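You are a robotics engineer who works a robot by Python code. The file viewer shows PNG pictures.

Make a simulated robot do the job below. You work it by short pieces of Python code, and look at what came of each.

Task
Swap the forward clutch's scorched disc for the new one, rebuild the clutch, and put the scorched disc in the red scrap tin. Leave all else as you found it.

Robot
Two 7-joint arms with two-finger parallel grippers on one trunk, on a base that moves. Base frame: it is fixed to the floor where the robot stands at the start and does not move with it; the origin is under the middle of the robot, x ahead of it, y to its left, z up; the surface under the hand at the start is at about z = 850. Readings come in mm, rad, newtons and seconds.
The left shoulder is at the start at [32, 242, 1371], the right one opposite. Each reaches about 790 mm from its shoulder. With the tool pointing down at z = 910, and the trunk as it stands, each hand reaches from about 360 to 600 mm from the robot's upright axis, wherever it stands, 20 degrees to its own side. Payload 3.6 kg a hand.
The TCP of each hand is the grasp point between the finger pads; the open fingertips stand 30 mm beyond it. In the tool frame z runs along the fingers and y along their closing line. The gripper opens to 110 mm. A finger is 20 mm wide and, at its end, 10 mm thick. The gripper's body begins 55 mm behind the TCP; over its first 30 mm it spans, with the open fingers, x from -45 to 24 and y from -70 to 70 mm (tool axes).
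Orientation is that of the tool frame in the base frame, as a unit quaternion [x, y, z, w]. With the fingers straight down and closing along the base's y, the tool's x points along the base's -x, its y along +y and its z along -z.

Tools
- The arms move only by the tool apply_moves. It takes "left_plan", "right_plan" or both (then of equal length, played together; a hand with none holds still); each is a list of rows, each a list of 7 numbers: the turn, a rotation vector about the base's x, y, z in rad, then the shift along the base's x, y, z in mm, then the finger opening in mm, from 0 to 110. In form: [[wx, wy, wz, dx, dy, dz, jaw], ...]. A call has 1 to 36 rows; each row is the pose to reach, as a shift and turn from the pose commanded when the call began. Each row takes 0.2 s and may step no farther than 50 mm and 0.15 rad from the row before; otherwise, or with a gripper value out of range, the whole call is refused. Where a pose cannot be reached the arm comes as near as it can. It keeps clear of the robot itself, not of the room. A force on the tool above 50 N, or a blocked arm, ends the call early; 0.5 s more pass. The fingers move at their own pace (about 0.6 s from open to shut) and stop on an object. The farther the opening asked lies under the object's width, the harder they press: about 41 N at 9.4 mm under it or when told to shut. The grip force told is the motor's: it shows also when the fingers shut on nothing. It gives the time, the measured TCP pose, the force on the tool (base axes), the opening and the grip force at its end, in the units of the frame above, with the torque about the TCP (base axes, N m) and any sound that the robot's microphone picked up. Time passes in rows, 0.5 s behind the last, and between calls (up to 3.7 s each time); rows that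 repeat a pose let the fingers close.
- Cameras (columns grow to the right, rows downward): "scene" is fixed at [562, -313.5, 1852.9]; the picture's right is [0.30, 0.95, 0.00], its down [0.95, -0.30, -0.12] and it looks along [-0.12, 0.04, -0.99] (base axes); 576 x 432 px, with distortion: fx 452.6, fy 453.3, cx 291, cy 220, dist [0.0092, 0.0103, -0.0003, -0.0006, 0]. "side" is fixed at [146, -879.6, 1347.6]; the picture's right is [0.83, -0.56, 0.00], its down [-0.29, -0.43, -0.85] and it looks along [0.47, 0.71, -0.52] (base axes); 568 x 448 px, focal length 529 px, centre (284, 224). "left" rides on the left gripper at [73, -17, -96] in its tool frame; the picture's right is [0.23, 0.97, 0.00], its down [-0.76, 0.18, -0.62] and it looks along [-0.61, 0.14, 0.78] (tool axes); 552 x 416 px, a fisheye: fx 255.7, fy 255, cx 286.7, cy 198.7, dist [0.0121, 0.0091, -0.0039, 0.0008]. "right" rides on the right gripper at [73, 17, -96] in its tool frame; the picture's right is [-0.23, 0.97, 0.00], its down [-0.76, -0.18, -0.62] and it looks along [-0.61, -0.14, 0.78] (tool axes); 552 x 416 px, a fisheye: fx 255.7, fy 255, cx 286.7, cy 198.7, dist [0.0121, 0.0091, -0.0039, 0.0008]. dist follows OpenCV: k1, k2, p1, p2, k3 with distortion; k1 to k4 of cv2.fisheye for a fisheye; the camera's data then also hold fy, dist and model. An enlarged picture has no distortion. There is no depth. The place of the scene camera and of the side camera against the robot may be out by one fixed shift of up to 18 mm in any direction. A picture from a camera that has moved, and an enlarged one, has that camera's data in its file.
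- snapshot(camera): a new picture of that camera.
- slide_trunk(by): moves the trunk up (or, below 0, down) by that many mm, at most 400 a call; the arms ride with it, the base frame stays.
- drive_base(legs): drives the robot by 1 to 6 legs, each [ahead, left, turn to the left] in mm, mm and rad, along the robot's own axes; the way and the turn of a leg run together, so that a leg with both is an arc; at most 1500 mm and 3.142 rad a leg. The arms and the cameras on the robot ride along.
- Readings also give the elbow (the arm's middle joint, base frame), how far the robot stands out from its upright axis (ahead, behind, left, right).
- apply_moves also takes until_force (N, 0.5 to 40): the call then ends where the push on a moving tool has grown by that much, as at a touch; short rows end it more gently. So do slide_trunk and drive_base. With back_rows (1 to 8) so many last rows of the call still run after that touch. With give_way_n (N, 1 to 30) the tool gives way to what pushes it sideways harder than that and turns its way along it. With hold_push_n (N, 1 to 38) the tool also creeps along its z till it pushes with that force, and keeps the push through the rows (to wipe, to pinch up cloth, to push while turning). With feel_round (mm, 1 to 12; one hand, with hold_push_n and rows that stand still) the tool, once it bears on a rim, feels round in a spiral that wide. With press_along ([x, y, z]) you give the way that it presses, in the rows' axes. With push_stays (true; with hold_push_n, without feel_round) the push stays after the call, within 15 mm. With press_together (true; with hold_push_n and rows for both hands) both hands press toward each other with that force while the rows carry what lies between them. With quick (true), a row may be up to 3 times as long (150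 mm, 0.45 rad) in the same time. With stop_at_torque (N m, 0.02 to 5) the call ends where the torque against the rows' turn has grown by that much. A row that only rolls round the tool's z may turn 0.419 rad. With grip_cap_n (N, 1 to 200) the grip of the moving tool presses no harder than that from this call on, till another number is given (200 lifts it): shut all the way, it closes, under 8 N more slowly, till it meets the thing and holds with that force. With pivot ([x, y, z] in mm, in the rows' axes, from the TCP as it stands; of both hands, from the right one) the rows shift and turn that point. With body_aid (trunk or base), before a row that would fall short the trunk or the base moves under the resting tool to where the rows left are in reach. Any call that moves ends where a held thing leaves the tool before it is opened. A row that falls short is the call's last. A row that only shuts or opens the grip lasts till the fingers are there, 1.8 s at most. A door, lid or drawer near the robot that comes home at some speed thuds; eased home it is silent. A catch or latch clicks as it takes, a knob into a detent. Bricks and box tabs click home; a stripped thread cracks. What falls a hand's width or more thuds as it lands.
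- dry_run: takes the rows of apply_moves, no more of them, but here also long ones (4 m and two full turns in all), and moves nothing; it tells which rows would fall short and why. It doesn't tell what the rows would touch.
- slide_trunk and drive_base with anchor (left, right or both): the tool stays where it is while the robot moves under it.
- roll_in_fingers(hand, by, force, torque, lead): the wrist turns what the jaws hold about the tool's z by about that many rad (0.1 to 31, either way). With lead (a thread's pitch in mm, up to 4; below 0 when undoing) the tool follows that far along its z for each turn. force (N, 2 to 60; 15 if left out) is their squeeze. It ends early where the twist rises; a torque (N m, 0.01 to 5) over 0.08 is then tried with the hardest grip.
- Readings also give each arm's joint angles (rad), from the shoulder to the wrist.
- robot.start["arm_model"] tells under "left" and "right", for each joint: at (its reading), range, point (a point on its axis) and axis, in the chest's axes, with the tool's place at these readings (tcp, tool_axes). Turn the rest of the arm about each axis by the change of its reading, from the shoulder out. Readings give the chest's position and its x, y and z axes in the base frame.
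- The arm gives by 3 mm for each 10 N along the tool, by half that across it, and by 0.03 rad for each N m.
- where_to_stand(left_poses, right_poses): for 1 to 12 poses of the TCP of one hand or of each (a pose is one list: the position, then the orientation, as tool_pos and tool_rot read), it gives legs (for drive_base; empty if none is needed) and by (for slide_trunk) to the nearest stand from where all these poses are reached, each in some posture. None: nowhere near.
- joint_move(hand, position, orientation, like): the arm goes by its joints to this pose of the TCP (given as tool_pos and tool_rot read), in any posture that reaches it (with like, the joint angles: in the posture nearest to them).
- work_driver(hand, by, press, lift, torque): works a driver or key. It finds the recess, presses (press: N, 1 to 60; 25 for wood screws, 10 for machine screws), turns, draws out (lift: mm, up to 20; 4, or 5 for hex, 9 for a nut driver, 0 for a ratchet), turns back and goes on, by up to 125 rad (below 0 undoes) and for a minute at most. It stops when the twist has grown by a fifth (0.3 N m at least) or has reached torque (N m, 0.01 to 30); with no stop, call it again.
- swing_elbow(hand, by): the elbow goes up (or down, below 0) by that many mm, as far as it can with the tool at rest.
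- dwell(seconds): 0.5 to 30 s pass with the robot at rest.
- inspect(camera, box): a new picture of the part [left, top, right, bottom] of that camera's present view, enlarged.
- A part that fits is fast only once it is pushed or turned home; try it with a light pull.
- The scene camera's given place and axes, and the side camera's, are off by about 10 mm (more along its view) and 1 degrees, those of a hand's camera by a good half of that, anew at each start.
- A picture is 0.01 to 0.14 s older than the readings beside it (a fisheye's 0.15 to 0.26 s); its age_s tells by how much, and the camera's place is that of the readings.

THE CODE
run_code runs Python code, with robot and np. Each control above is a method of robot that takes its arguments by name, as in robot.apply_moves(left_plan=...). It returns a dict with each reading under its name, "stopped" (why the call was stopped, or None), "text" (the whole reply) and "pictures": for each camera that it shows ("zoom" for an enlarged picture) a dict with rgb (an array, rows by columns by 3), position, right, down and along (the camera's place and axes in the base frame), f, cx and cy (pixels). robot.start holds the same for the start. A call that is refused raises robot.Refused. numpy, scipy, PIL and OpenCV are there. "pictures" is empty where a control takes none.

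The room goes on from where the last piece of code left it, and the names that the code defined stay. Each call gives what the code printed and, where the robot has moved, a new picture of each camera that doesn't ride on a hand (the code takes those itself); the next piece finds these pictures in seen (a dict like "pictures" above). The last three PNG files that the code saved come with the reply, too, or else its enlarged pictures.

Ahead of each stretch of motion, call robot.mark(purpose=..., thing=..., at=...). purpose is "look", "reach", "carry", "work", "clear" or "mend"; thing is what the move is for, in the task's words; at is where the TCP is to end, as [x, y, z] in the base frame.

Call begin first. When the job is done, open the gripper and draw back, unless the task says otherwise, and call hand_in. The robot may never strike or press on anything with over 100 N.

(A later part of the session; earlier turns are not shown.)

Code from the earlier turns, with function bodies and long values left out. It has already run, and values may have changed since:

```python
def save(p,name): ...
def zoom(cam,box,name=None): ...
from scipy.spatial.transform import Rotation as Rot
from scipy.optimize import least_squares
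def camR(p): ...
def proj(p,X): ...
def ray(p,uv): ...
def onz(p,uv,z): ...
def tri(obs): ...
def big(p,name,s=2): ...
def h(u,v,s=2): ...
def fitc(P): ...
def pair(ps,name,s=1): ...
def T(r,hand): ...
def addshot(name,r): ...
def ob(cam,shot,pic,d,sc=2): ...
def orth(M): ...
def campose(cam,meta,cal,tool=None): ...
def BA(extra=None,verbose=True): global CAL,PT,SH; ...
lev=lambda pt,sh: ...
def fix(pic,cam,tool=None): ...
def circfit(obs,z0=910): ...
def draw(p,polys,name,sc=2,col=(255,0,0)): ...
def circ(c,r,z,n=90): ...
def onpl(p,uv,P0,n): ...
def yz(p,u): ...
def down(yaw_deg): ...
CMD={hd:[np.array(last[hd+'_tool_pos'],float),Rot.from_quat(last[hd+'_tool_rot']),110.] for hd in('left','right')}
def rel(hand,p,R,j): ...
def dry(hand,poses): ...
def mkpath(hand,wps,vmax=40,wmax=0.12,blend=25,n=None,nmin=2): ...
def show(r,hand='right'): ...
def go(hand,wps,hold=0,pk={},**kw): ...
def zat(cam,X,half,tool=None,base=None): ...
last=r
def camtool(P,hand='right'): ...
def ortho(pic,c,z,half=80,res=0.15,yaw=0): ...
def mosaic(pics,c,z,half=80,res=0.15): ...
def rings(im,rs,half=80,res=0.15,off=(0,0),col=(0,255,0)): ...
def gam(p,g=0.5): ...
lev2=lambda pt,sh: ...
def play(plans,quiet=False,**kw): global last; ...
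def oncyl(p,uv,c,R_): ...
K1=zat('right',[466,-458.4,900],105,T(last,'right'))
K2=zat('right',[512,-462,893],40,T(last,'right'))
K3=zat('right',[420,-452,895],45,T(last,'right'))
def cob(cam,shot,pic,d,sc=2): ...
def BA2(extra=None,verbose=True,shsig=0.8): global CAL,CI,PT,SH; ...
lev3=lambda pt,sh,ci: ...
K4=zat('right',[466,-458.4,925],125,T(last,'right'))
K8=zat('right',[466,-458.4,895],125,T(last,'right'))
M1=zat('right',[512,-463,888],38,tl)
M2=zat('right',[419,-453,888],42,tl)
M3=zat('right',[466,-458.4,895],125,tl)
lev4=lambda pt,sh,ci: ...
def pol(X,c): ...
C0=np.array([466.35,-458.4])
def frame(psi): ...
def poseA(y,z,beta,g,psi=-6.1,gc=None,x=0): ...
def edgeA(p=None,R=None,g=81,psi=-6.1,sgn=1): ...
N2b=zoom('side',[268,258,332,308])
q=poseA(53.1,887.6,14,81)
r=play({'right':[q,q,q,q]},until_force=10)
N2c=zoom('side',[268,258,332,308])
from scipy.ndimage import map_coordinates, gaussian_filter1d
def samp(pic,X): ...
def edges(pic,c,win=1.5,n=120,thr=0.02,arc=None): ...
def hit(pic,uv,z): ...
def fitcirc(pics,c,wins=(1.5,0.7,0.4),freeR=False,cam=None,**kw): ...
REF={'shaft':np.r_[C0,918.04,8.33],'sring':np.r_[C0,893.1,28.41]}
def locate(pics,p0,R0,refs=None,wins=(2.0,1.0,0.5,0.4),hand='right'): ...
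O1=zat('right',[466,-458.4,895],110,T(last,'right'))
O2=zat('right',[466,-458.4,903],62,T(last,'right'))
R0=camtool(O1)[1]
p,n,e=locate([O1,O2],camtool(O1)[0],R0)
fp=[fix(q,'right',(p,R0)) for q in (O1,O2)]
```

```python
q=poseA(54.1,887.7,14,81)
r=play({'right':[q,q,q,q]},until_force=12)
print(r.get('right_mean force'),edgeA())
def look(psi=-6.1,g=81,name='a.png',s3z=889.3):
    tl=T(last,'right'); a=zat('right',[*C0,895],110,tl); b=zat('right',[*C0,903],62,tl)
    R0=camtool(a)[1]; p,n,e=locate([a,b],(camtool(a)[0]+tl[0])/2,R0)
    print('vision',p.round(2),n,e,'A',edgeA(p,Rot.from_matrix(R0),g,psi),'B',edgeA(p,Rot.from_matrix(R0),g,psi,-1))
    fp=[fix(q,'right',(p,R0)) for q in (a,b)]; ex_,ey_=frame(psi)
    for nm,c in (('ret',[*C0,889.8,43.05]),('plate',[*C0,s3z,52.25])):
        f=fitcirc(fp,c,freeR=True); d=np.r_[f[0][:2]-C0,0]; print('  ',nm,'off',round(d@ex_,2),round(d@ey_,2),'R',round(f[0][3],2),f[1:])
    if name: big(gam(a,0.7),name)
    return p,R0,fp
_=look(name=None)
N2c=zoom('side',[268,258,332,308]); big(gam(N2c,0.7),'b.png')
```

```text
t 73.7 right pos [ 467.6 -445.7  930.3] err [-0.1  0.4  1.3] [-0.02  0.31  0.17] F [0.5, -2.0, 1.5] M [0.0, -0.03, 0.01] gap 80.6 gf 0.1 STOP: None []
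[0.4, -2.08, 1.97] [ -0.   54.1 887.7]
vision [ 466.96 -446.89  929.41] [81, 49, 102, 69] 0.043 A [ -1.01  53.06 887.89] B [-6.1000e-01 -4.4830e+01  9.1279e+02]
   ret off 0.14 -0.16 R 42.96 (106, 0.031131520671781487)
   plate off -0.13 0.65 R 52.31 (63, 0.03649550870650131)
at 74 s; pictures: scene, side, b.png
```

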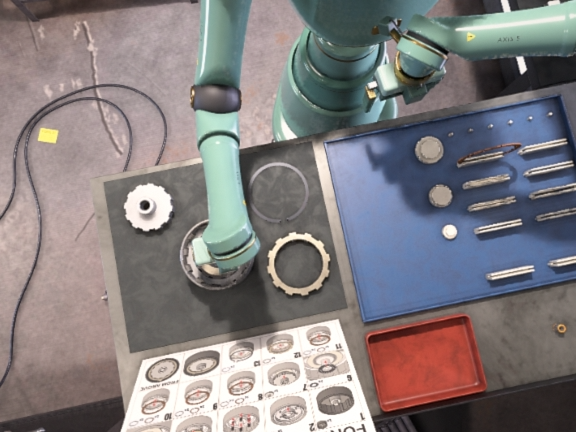

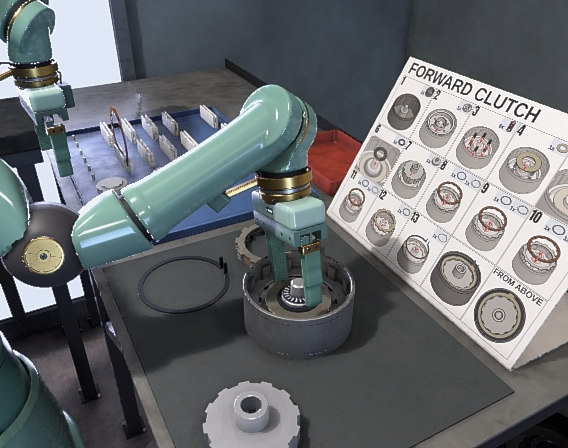

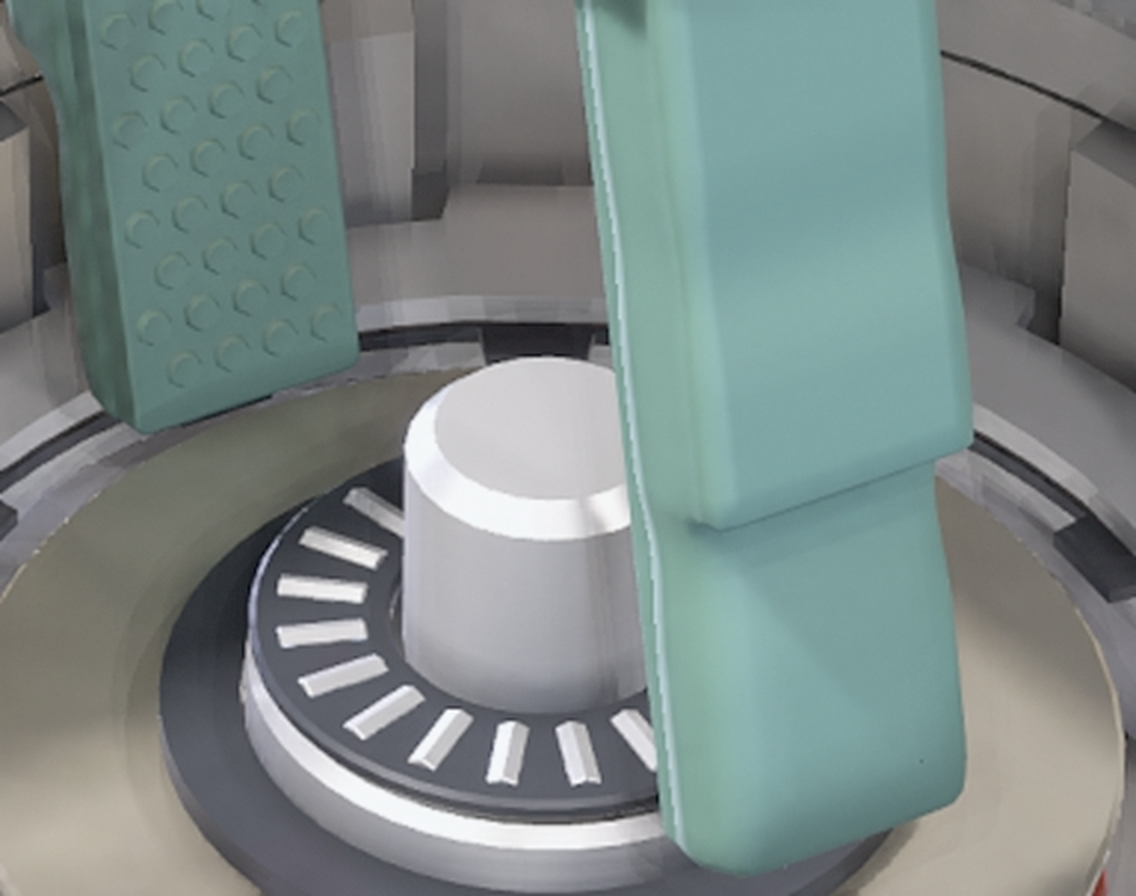

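```python
robot.mark(purpose='work',thing="steel plate on the scorched disc",at=list(poseA(54.5,905,-8.5,81)[0]))
q=poseA(55.2,888.0,14,81)
r=play({'right':[q,q,q]},until_force=12); print(r.get('right_mean force'))
if not r['stopped']:
    q=poseA(55.5,894,6,81)
    r=play({'right':[poseA(55.3,889,12.5,81),poseA(55.4,890.2,10.5,81),poseA(55.5,891.5,8.5,81),poseA(55.5,892.8,7,81),q,q,q]},until_force=14); print(r.get('right_mean force'))
_=look()
N2c=zoom('side',[268,258,332,308]); big(gam(N2c,0.7),'b.png')
```

```text
t 74.5 right pos [ 466.9 -444.6  930.5] err [-0.9  0.4  1.2] [-0.47  0.34  0.17] F [0.1, -3.3, 0.4] M [-0.14, -0.03, 0.0] gap 80.4 gf 0.1 STOP: None []
[0.99, -4.06, -0.39]
t 76.2 right pos [ 468.1 -449.4  928.6] err [ 0.9  0.6 -0.5] [0.04 0.14 0.01] F [0.4, 0.0, 0.4] M [0.01, 0.0, -0.02] gap 81.2 gf 0.0 STOP: None []
[0.38, -0.92, -0.5]
vision [ 466.46 -448.95  929.  ] [82, 49, 94, 82] 0.036 A [ -0.93  56.38 893.72] B [ -1.03 -44.03 904.63]
   ret off 0.18 -0.13 R 42.96 (102, 0.032862448819674484)
   plate off -0.0 0.67 R 52.42 (63, 0.03940033572296642)
at 76 s; pictures: scene, side, a.png, b.png
```

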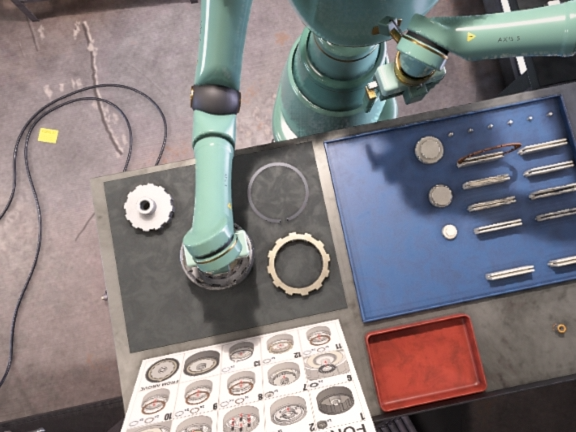

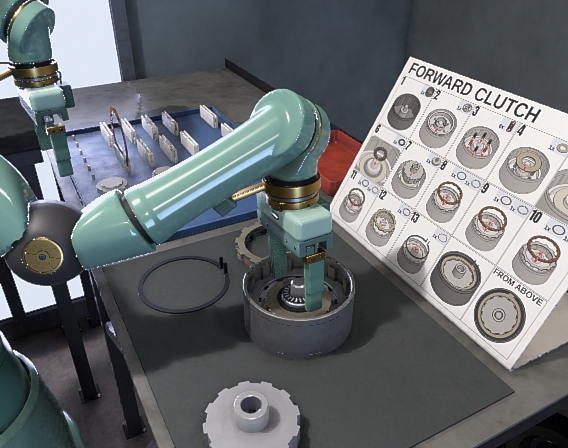

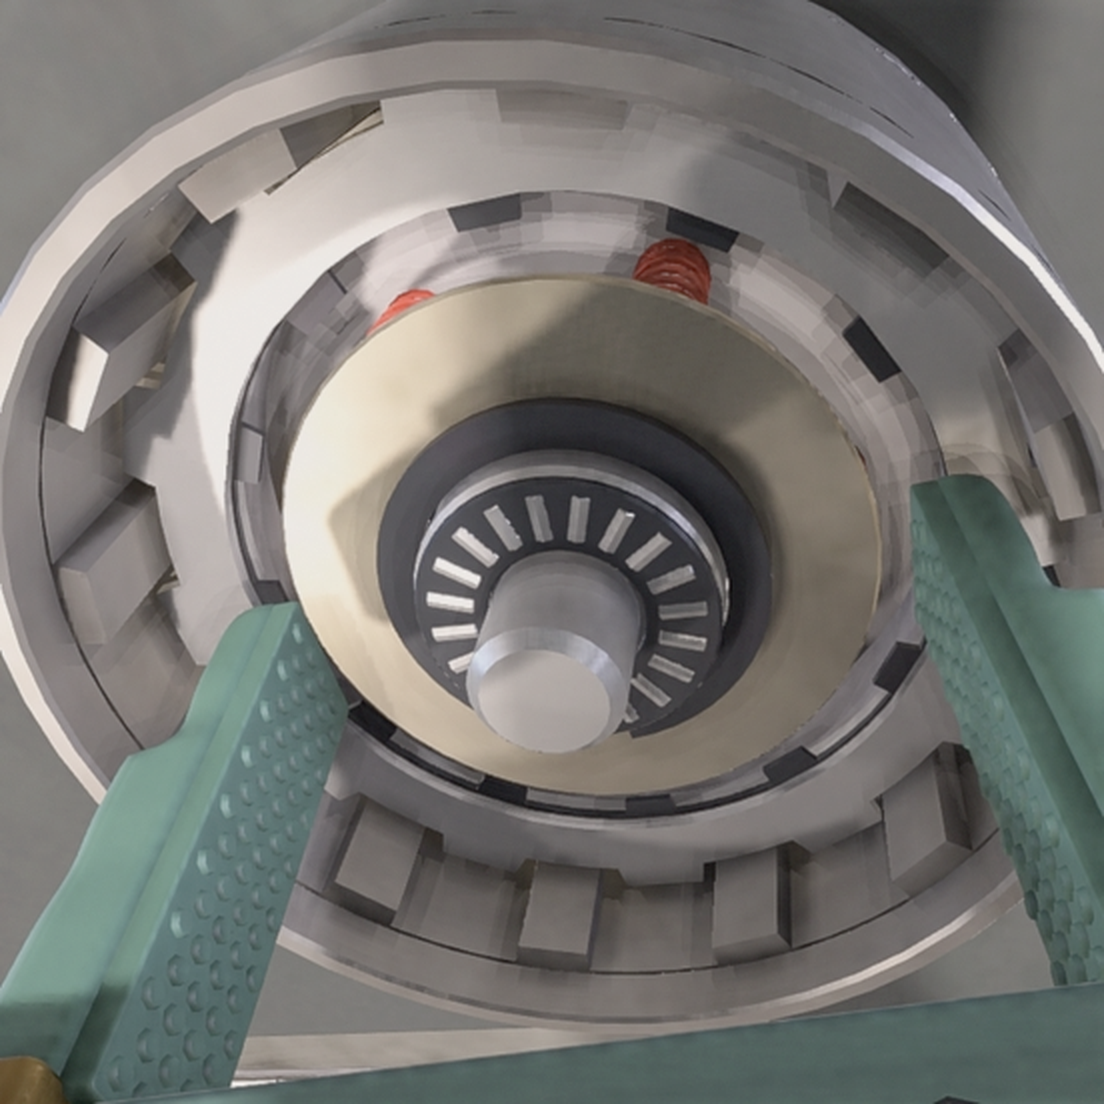

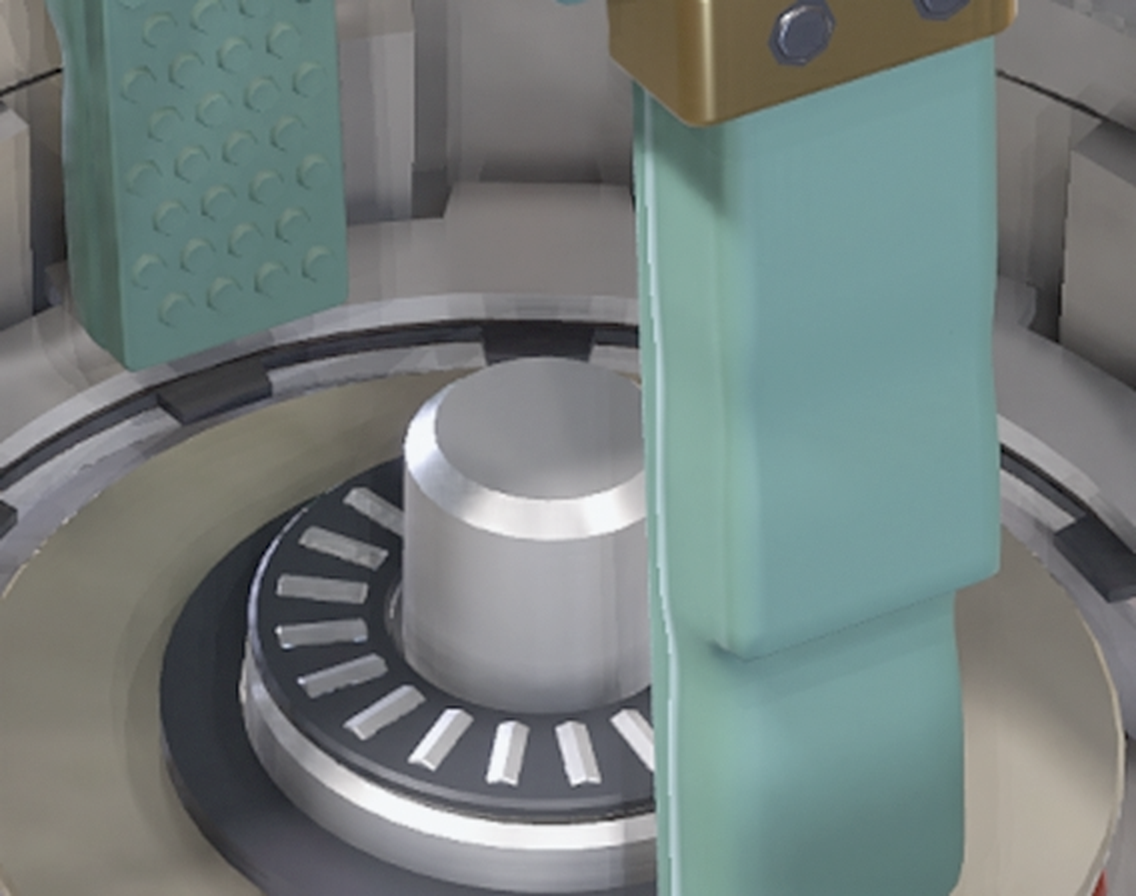

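```python
def poseV(z,g,alpha=25,psi=8.9,x0=1.5,y0=0,c=None,beta=0):
    ex_,ey_=frame(psi); R=Rot.from_rotvec(-np.radians(beta)*ex_)*Rot.from_rotvec(np.radians(alpha)*ey_)*down(psi)
    c=C0 if c is None else c
    E=np.r_[c,z]+ex_*x0+ey_*y0
    return (E-R.apply([-10*np.sign(alpha),0,30]),R,g)
for al,ps in ((25,8.9),(20,8.9),(25,-21.1),(25,38.9),(25,68.9),(-25,8.9),(-25,-21.1)):
    print(al,ps,poseV(889,90,al,ps)[0].round(1)); dry('right',[poseV(895,90,al,ps),poseV(884,90,al,ps),poseV(935,90,al,ps)])
print(last['right_joint angles'])
```

```text
25 8.9 [ 471.4 -457.6  920.4]
every row is in reach
20 8.9 [ 468.7 -458.   920.6]
every row is in reach
25 -21.1 [ 471.1 -460.2  920.4]
every row is in reach
25 38.9 [ 470.3 -455.2  920.4]
every row is in reach
25 68.9 [ 468.2 -453.6  920.4]
every row is in reach
-25 8.9 [ 464.3 -458.7  920.4]
every row is in reach
-25 -21.1 [ 464.4 -457.6  920.4]
every row is in reach
[0.543, 0.38, 0.173, 1.468, 2.236, 2.608, 1.916]
at 76 s; pictures: scene, side
```

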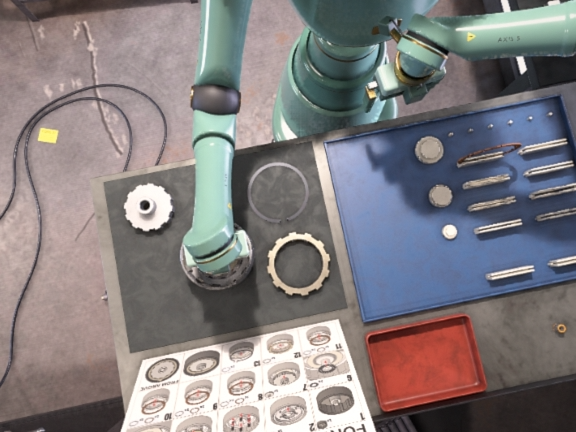

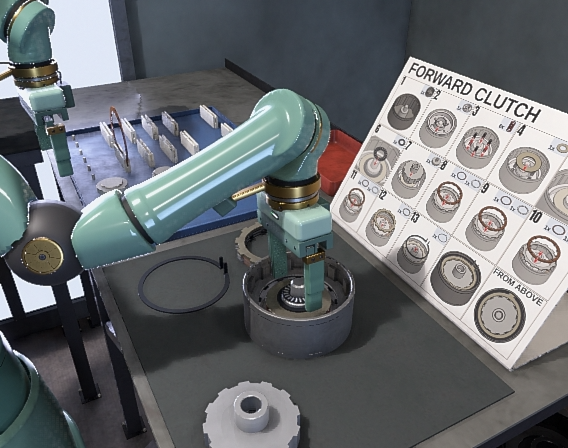

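```python
def phase(pics,c,R_,z,sign=-1):
    a=np.radians(np.arange(0,360,0.5)); acc=0
    for p in pics:
        X=np.stack([c[0]+R_*np.cos(a),c[1]+R_*np.sin(a),np.full(len(a),z)],-1); v,ok,_=samp(p,X)
        ok&=~((v[:,1]-v[:,0])>0.035); I=v.mean(1); I=I-gaussian_filter1d(I,40,mode='wrap'); acc=acc+(sign*I*ok*np.exp(12j*a)).sum()
    return round(float(np.degrees(np.angle(acc))/12),2)
print('teeth at',phase(_[2][:1],C0+[0,0.6],50,886.25))
robot.mark(purpose='reach',thing="steel plate on the scorched disc",at=list(poseV(887,88)[0]))
r=go('right',[poseV(897,88,14,2,x0=4),poseV(893.5,90,25,8.9)],pk=dict(vmax=20,wmax=0.1,blend=5),hold=2)
p,R0,fp=look(psi=8.9,g=90)
def apex(p=None,R=None,psi=8.9,c=None):
    p=CMD['right'][0] if p is None else p; R=CMD['right'][1] if R is None else (R if isinstance(R,Rot) else Rot.from_matrix(R))
    E=p+R.apply([-10,0,30])-np.r_[C0 if c is None else c,0]; ex_,ey_=frame(psi); return np.array([E@ex_,E@ey_,E[2]]).round(2)
print('apex',apex(p,R0),'cmd',apex(),'teeth',phase(fp[:1],C0+[0,0.6],50,886.25),r['right_joint angles'],r['right_elbow'])
```

```text
teeth at -6.32
t 78.3 right pos [ 470.6 -455.9  926.2] err [-0.8  1.7  1.3] [-0.33  0.01  0.22] F [1.3, -0.6, -0.6] M [0.01, 0.02, -0.01] gap 90.3 gf 0.0 STOP: None []
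vision [ 470.5  -457.48  925.37] [83, 86, 96, 96] 0.003 A [ -8.76  55.15 898.1 ] B [ -8.26 -54.85 898.35]
   ret off -0.04 0.11 R 43.26 (113, 0.042723019667711526)
   plate off -0.04 0.27 R 52.03 (43, 0.03401143008898089)
apex [5.4000e-01 1.8000e-01 8.9397e+02] cmd [  1.5   0.  893.5] teeth -5.52 [0.883, 0.525, -0.291, 0.885, 2.269, 2.871, 1.511] [268.5, -391.7, 1099.1]
at 78 s; pictures: scene, side, a.png
```

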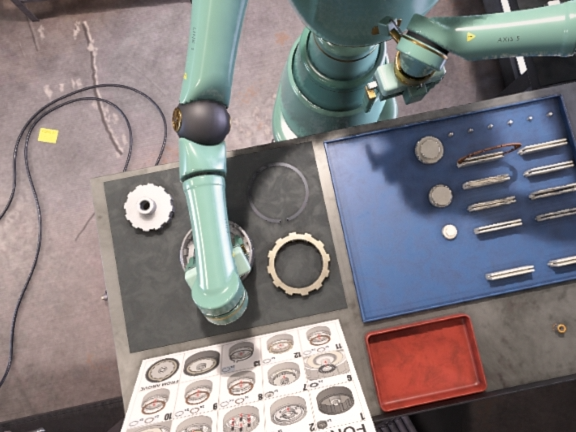

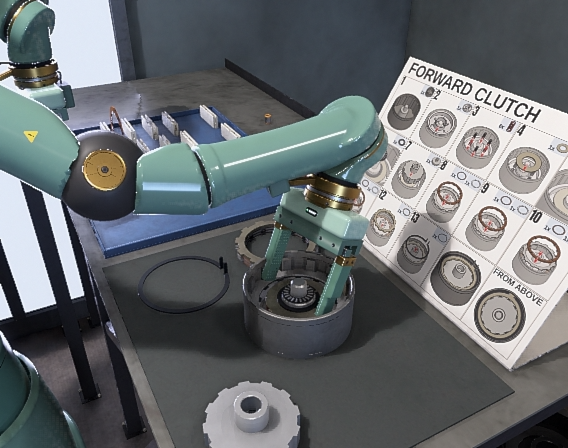

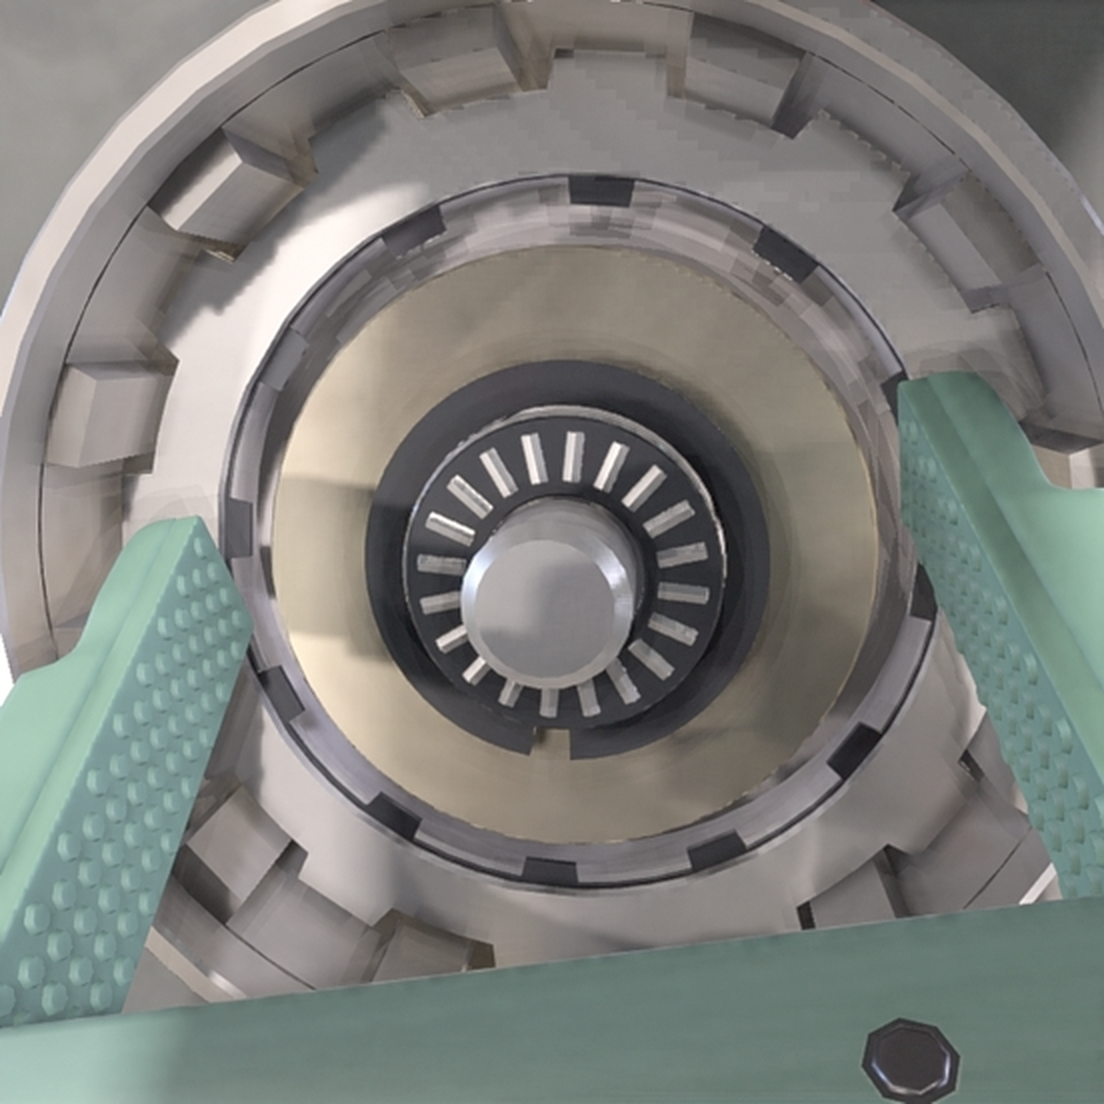

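```python
AL=23
r=play({'right':[poseV(z,90,AL,x0=2) for z in (892,890.5,889.5,888.8,888.2,887.6,887.6,887.6,887.6)]},until_force=8)
print(r.get('right_mean force'))
p,R0,fp=look(psi=8.9,g=90,name=None); print('apex',apex(p,R0),'cmd',apex())
pp,RR,_=CMD['right']
r=play({'right':[(pp,RR,84),(pp,RR,84),(pp,RR,84)]},grip_cap_n=7)
print(r.get('right_mean force'))
p,R0,fp=look(psi=8.9,g=r['right_finger_gap']); print('apex',apex(p,R0),'cmd',apex())
N2c=zoom('side',[262,262,312,302]); big(gam(N2c,0.7),'b.png')
```

```text
t 80.3 right pos [ 471.3 -456.3  921.5] err [0.5 1.4 2.4] [ 0.05  0.03 -0.01] F [-1.7, 0.8, 1.1] M [0.04, 0.04, 0.03] gap 90.2 gf 0.3 STOP: None []
[-0.66, 0.8, 0.56]
vision [ 470.79 -457.57  920.78] [93, 71, 107, 100] 0.046 A [ -7.59  54.98 893.02] B [ -7.07 -55.02 893.42]
   ret off -0.1 0.09 R 43.24 (104, 0.0479432740919421)
   plate off -0.16 0.08 R 52.06 (40, 0.04498060869574161)
apex [1.8600e+00 1.0000e-02 8.8927e+02] cmd [  2.   -0.  887.6]
t 81.5 right pos [ 471.9 -456.8  920.6] err [1.1 0.9 1.5] [ 0.05  0.03 -0.01] F [0.5, -0.6, -0.5] M [-0.03, -0.03, 0.01] gap 84.9 gf 5.1 STOP: None []
[-0.17, -0.05, 0.23]
vision [ 471.08 -457.65  920.17] [88, 76, 103, 93] 0.047 A [ -7.27  52.37 892.52] B [ -6.8  -52.53 892.66]
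   ret off 0.39 0.06 R 43.27 (98, 0.057921783372130164)
   plate off 0.11 0.13 R 52.25 (43, 0.048490862832231585)
apex [ 2.1600e+00 -4.0000e-02  8.8865e+02] cmd [  2.   -0.  887.6]
at 82 s; pictures: scene, side, a.png, b.png
```

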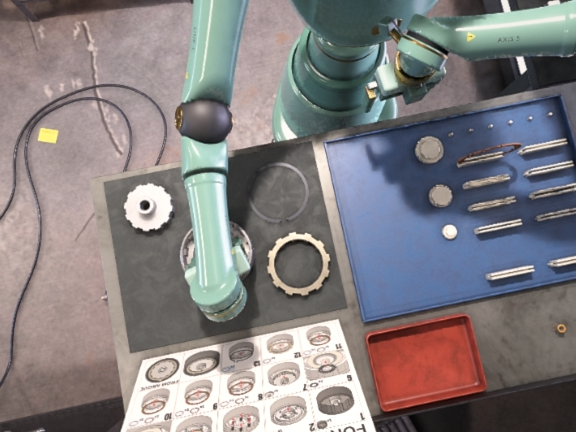

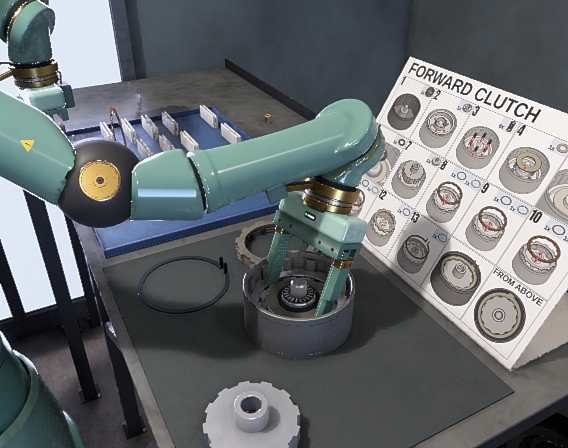

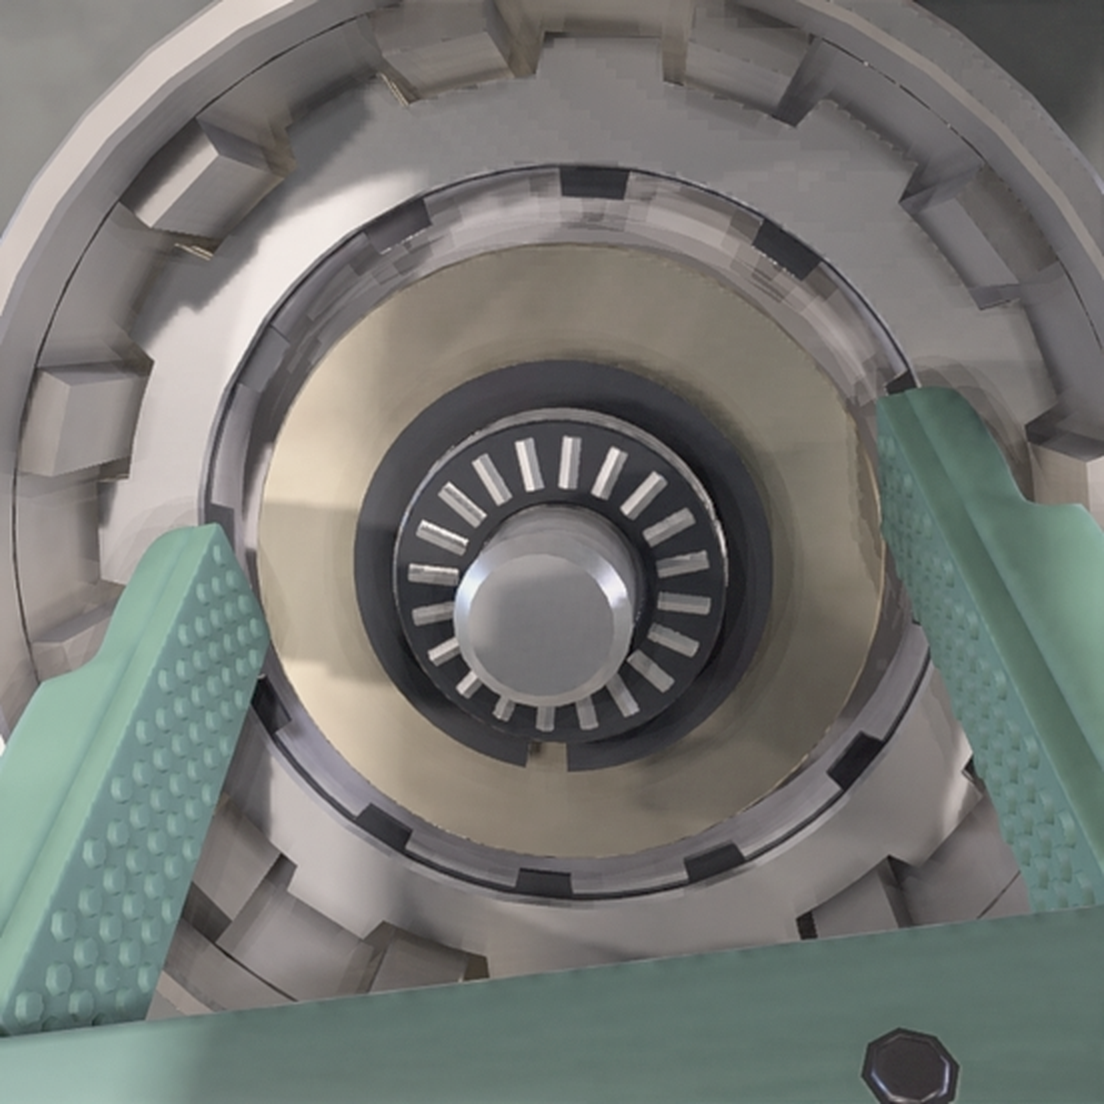

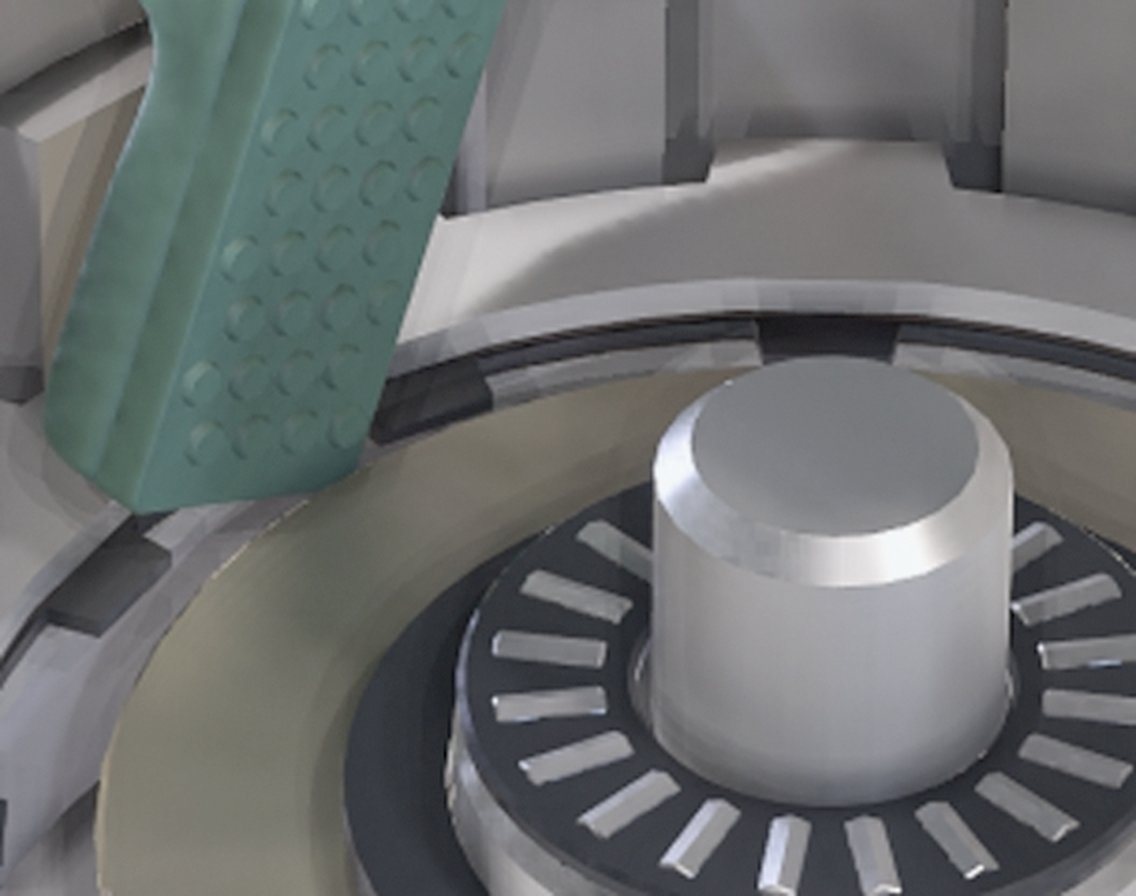

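```python
q=poseV(885.9,84,AL,x0=2)
r=play({'right':[poseV(887.6,84,AL,x0=2),poseV(886.7,84,AL,x0=2),q,q,q,q]},grip_cap_n=1.5)
print(r.get('right_mean force'))
p,R0,fp=look(psi=8.9,g=r['right_finger_gap'],name=None); print('apex',apex(p,R0),'cmd',apex())
N2c=zoom('side',[262,262,312,302]); big(gam(N2c,0.7),'b.png')
```

```text
t 82.8 right pos [ 471.7 -456.1  919.2] err [0.9 1.6 1.8] [ 0.05  0.03 -0.01] F [1.2, -0.1, 3.7] M [-0.02, -0.02, -0.01] gap 85.0 gf 4.0 STOP: None []
[1.04, -0.55, 2.82]
vision [ 470.64 -457.24  919.37] [95, 69, 104, 97] 0.047 A [ -7.63  52.81 891.57] B [ -7.2  -52.19 892.05]
   ret off 0.12 0.42 R 43.24 (91, 0.04139296145753946)
   plate off 0.08 0.13 R 52.18 (41, 0.041648129992630345)
apex [1.7700e+00 3.3000e-01 8.8786e+02] cmd [  2.   -0.  885.9]
at 83 s; pictures: scene, side, b.png
```

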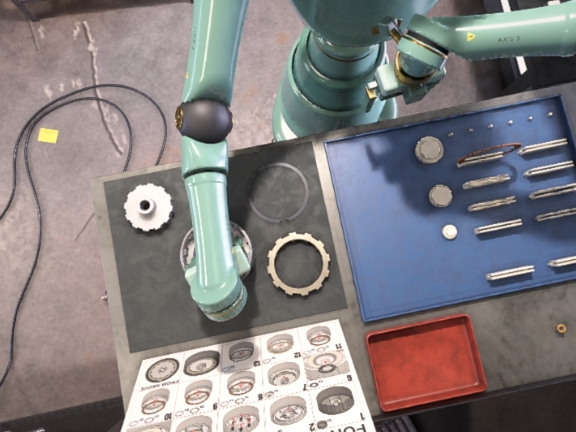

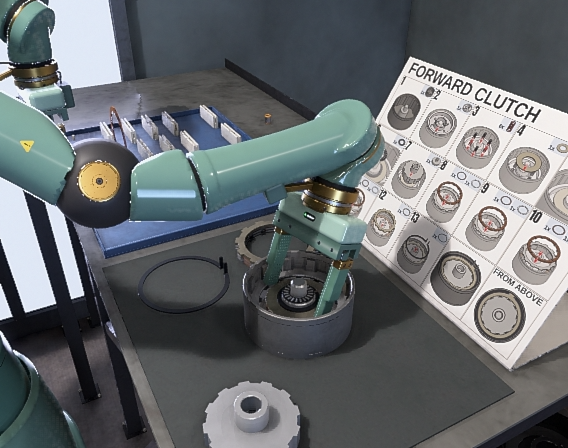

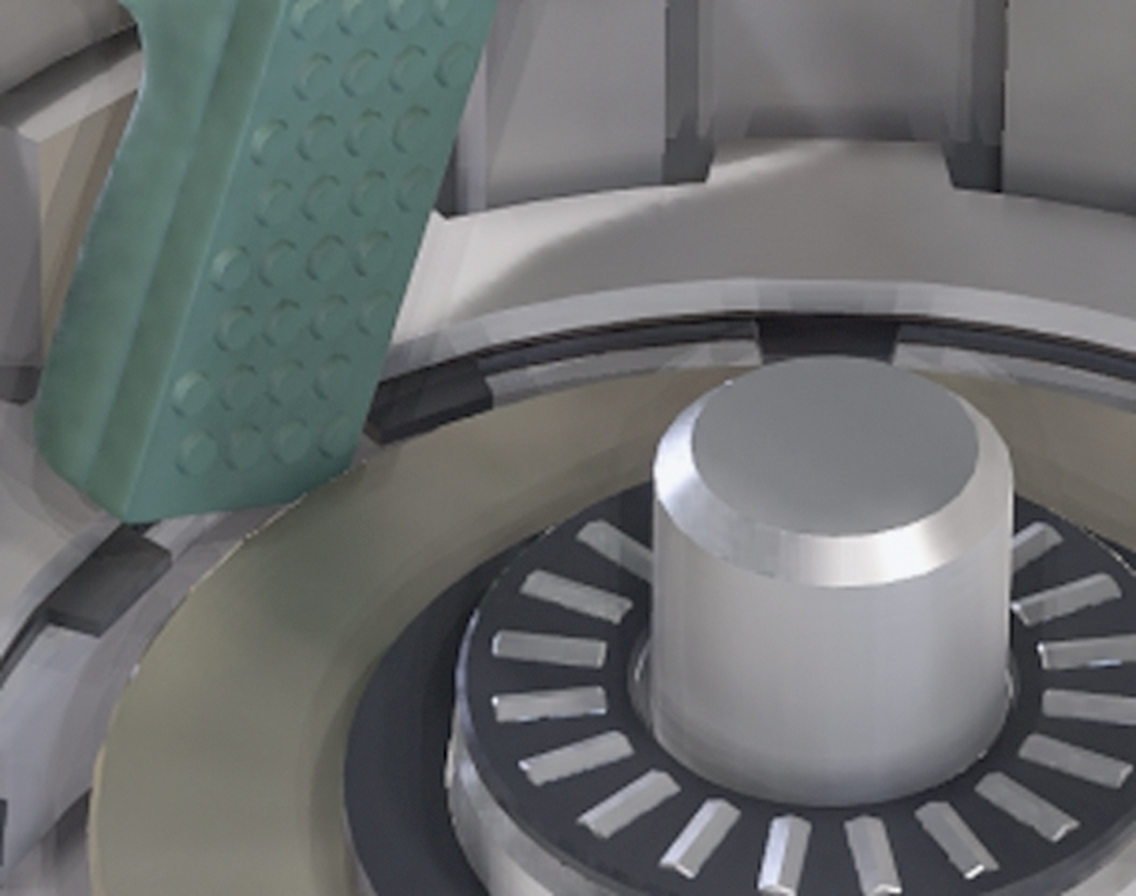

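```python
q=poseV(885.9,90,AL,x0=2)
r=play({'right':[q,q]},grip_cap_n=200)
print(r.get('right_mean force'))
p,R0,fp=look(psi=8.9,g=r['right_finger_gap'],name=None); print('apex',apex(p,R0),'cmd',apex())
robot.mark(purpose='carry',thing="steel plate on the scorched disc",at=[425,-95,885])
r=play({'right':[poseV(z,90,AL,x0=2) for z in (887.5,889.5,892,895,898,898,898)]},until_force=10)
print(r.get('right_mean force'))
p,R0,fp=look(psi=8.9,g=r['right_finger_gap'],s3z=899); print('apex',apex(p,R0),'cmd',apex())
N2c=zoom('side',[255,250,345,320]); big(gam(N2c,0.7),'b.png')
```

```text
t 83.6 right pos [ 471.1 -455.2  921.2] err [0.3 2.5 3.8] [0.32 0.05 0.16] F [-0.7, 0.5, 4.1] M [0.24, 0.04, 0.07] gap 89.9 gf 0.2 STOP: None []
[-0.6, 0.19, 5.07]
vision [ 470.81 -456.65  920.05] [89, 75, 101, 97] 0.003 A [ -7.41  56.05 892.71] B [ -6.9  -53.85 892.26]
   ret off 0.37 0.39 R 43.24 (91, 0.051937067528029957)
   plate off -0.76 -0.29 R 51.47 (72, 0.011492872038143531)
apex [  2.04   1.16 888.54] cmd [  2.   -0.  885.9]
t 85.2 right pos [ 471.5 -457.8  930.8] err [ 0.7 -0.1  1.3] [-0.05  0.13  0.12] F [0.8, -0.1, -0.6] M [0.04, 0.01, 0.02] gap 90.0 gf 0.1 STOP: None []
[-0.07, 0.26, 0.59]
vision [ 470.58 -457.56  930.  ] [92, 72, 102, 83] 0.048 A [ -7.6   55.07 902.27] B [ -7.5  -54.93 902.63]
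   ret off 0.35 0.35 R 43.23 (96, 0.05079765531542435)
   plate off 0.54 0.2 R 51.45 (21, 0.05152781513692162)
apex [1.6400e+00 7.0000e-02 8.9849e+02] cmd [  2.  -0. 898.]
at 85 s; pictures: scene, side, a.png, b.png
```

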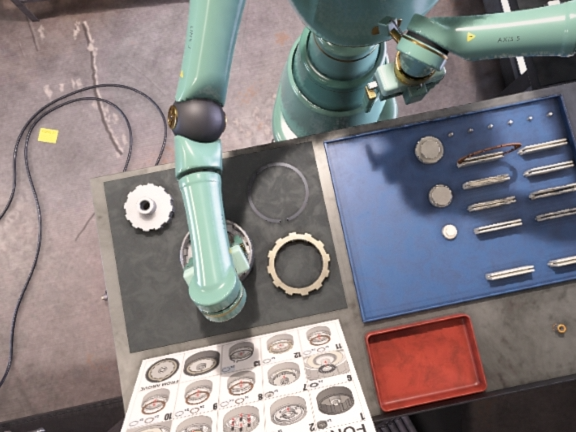

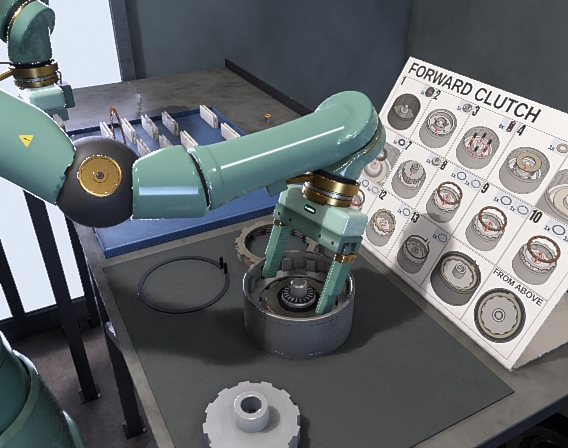

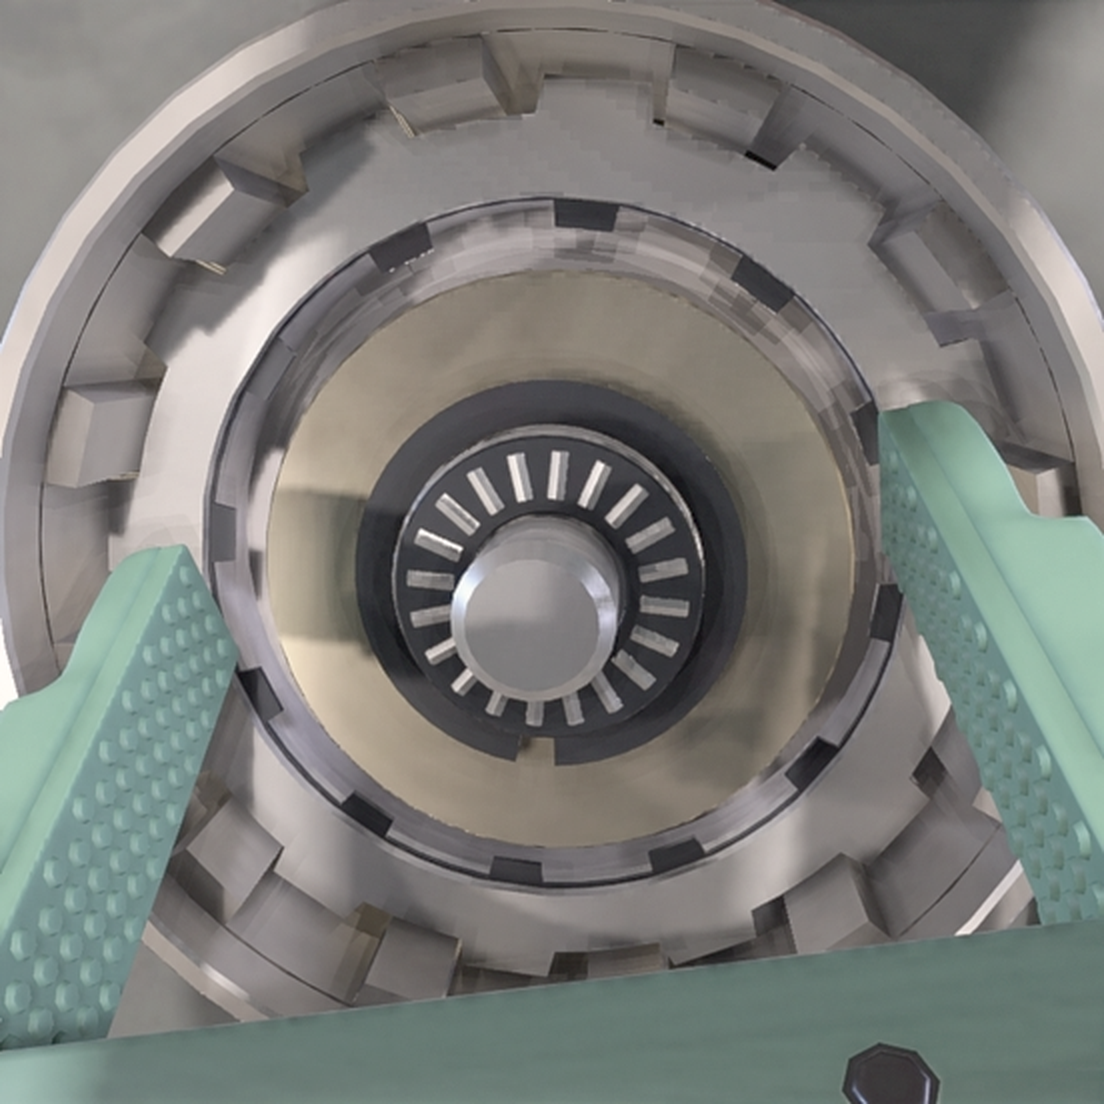

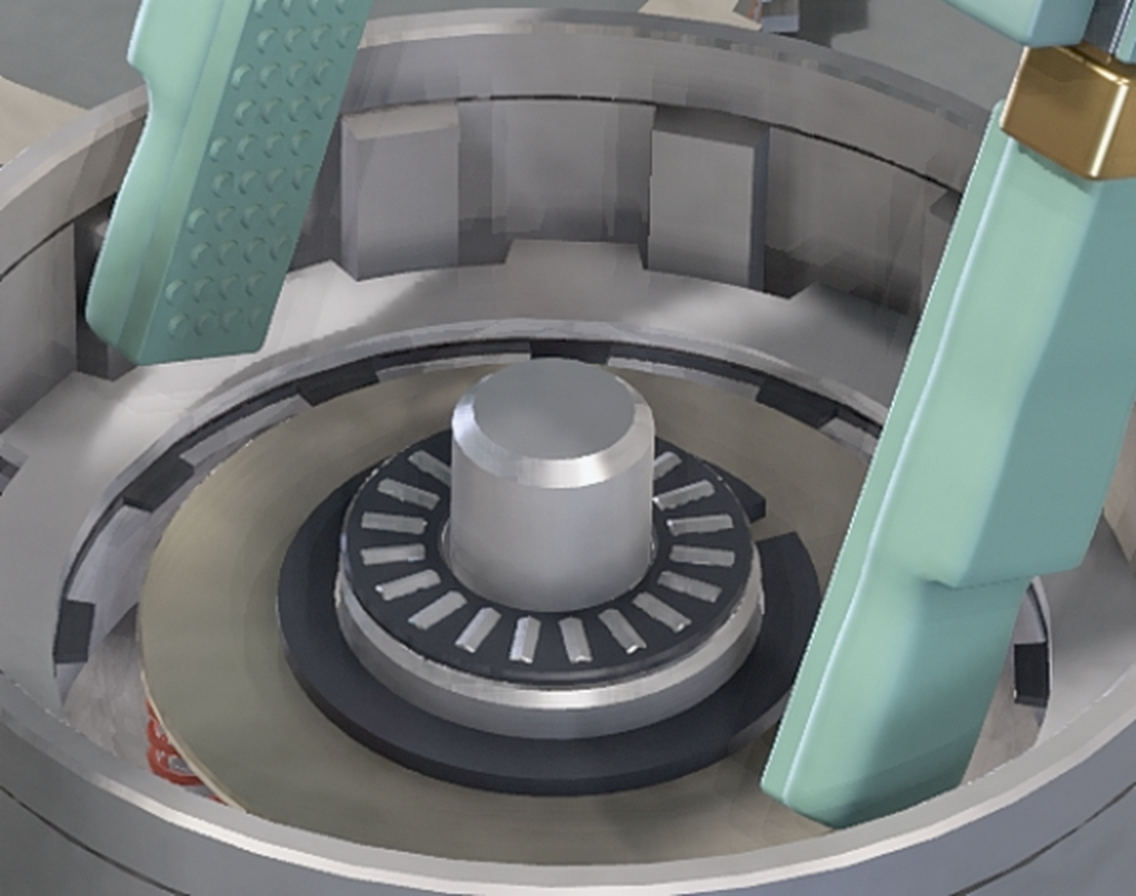

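```python
robot.mark(purpose='mend',thing="steel plate on the scorched disc",at=list(poseV(885.5,88,AL,x0=2)[0]))
r=play({'right':[poseV(z,g,AL,x0=2.5) for z,g in ((894,90),(890.5,90),(888.5,90),(887.6,90),(887.6,90),(887.6,85),(887.6,85))]},grip_cap_n=4)
q=poseV(882.8,85,AL,x0=2.5)
r=play({'right':[poseV(z,85,AL,x0=2.5) for z in (886.4,885.2,884)]+[q,q,q,q]},until_force=20)
print(r.get('right_mean force'))
p,R0,fp=look(psi=8.9,g=r['right_finger_gap']); print('apex',apex(p,R0),'cmd',apex())
N2c=zoom('side',[262,262,312,302]); big(gam(N2c,0.7),'b.png')
```

```text
t 87.7 right pos [ 472.2 -456.7  918.5] err [ 0.9  0.9 -0.6] [0.05 0.28 0.1 ] F [0.6, -0.9, -0.5] M [-0.03, -0.01, -0.03] gap 85.6 gf 0.1 STOP: None []
t 89.3 right pos [ 472.3 -456.3  917.7] err [1.  1.3 3.4] [ 0.13  0.4  -0.03] F [-0.7, -1.1, 8.0] M [0.09, 0.14, 0.01] gap 85.1 gf 0.0 STOP: None []
[0.7, -1.09, 7.61]
vision [ 471.84 -457.63  916.68] [104, 75, 102, 96] 0.049 A [ -6.41  52.46 889.17] B [ -6.33 -52.64 889.14]
   ret off -0.21 0.02 R 43.26 (87, 0.040312586317988064)
   plate off -0.82 0.06 R 51.44 (70, 0.03274222463706522)
apex [ 2.8100e+00 -8.0000e-02  8.8518e+02] cmd [  2.5  -0.  882.8]
at 89 s; pictures: scene, side, a.png, b.png
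```

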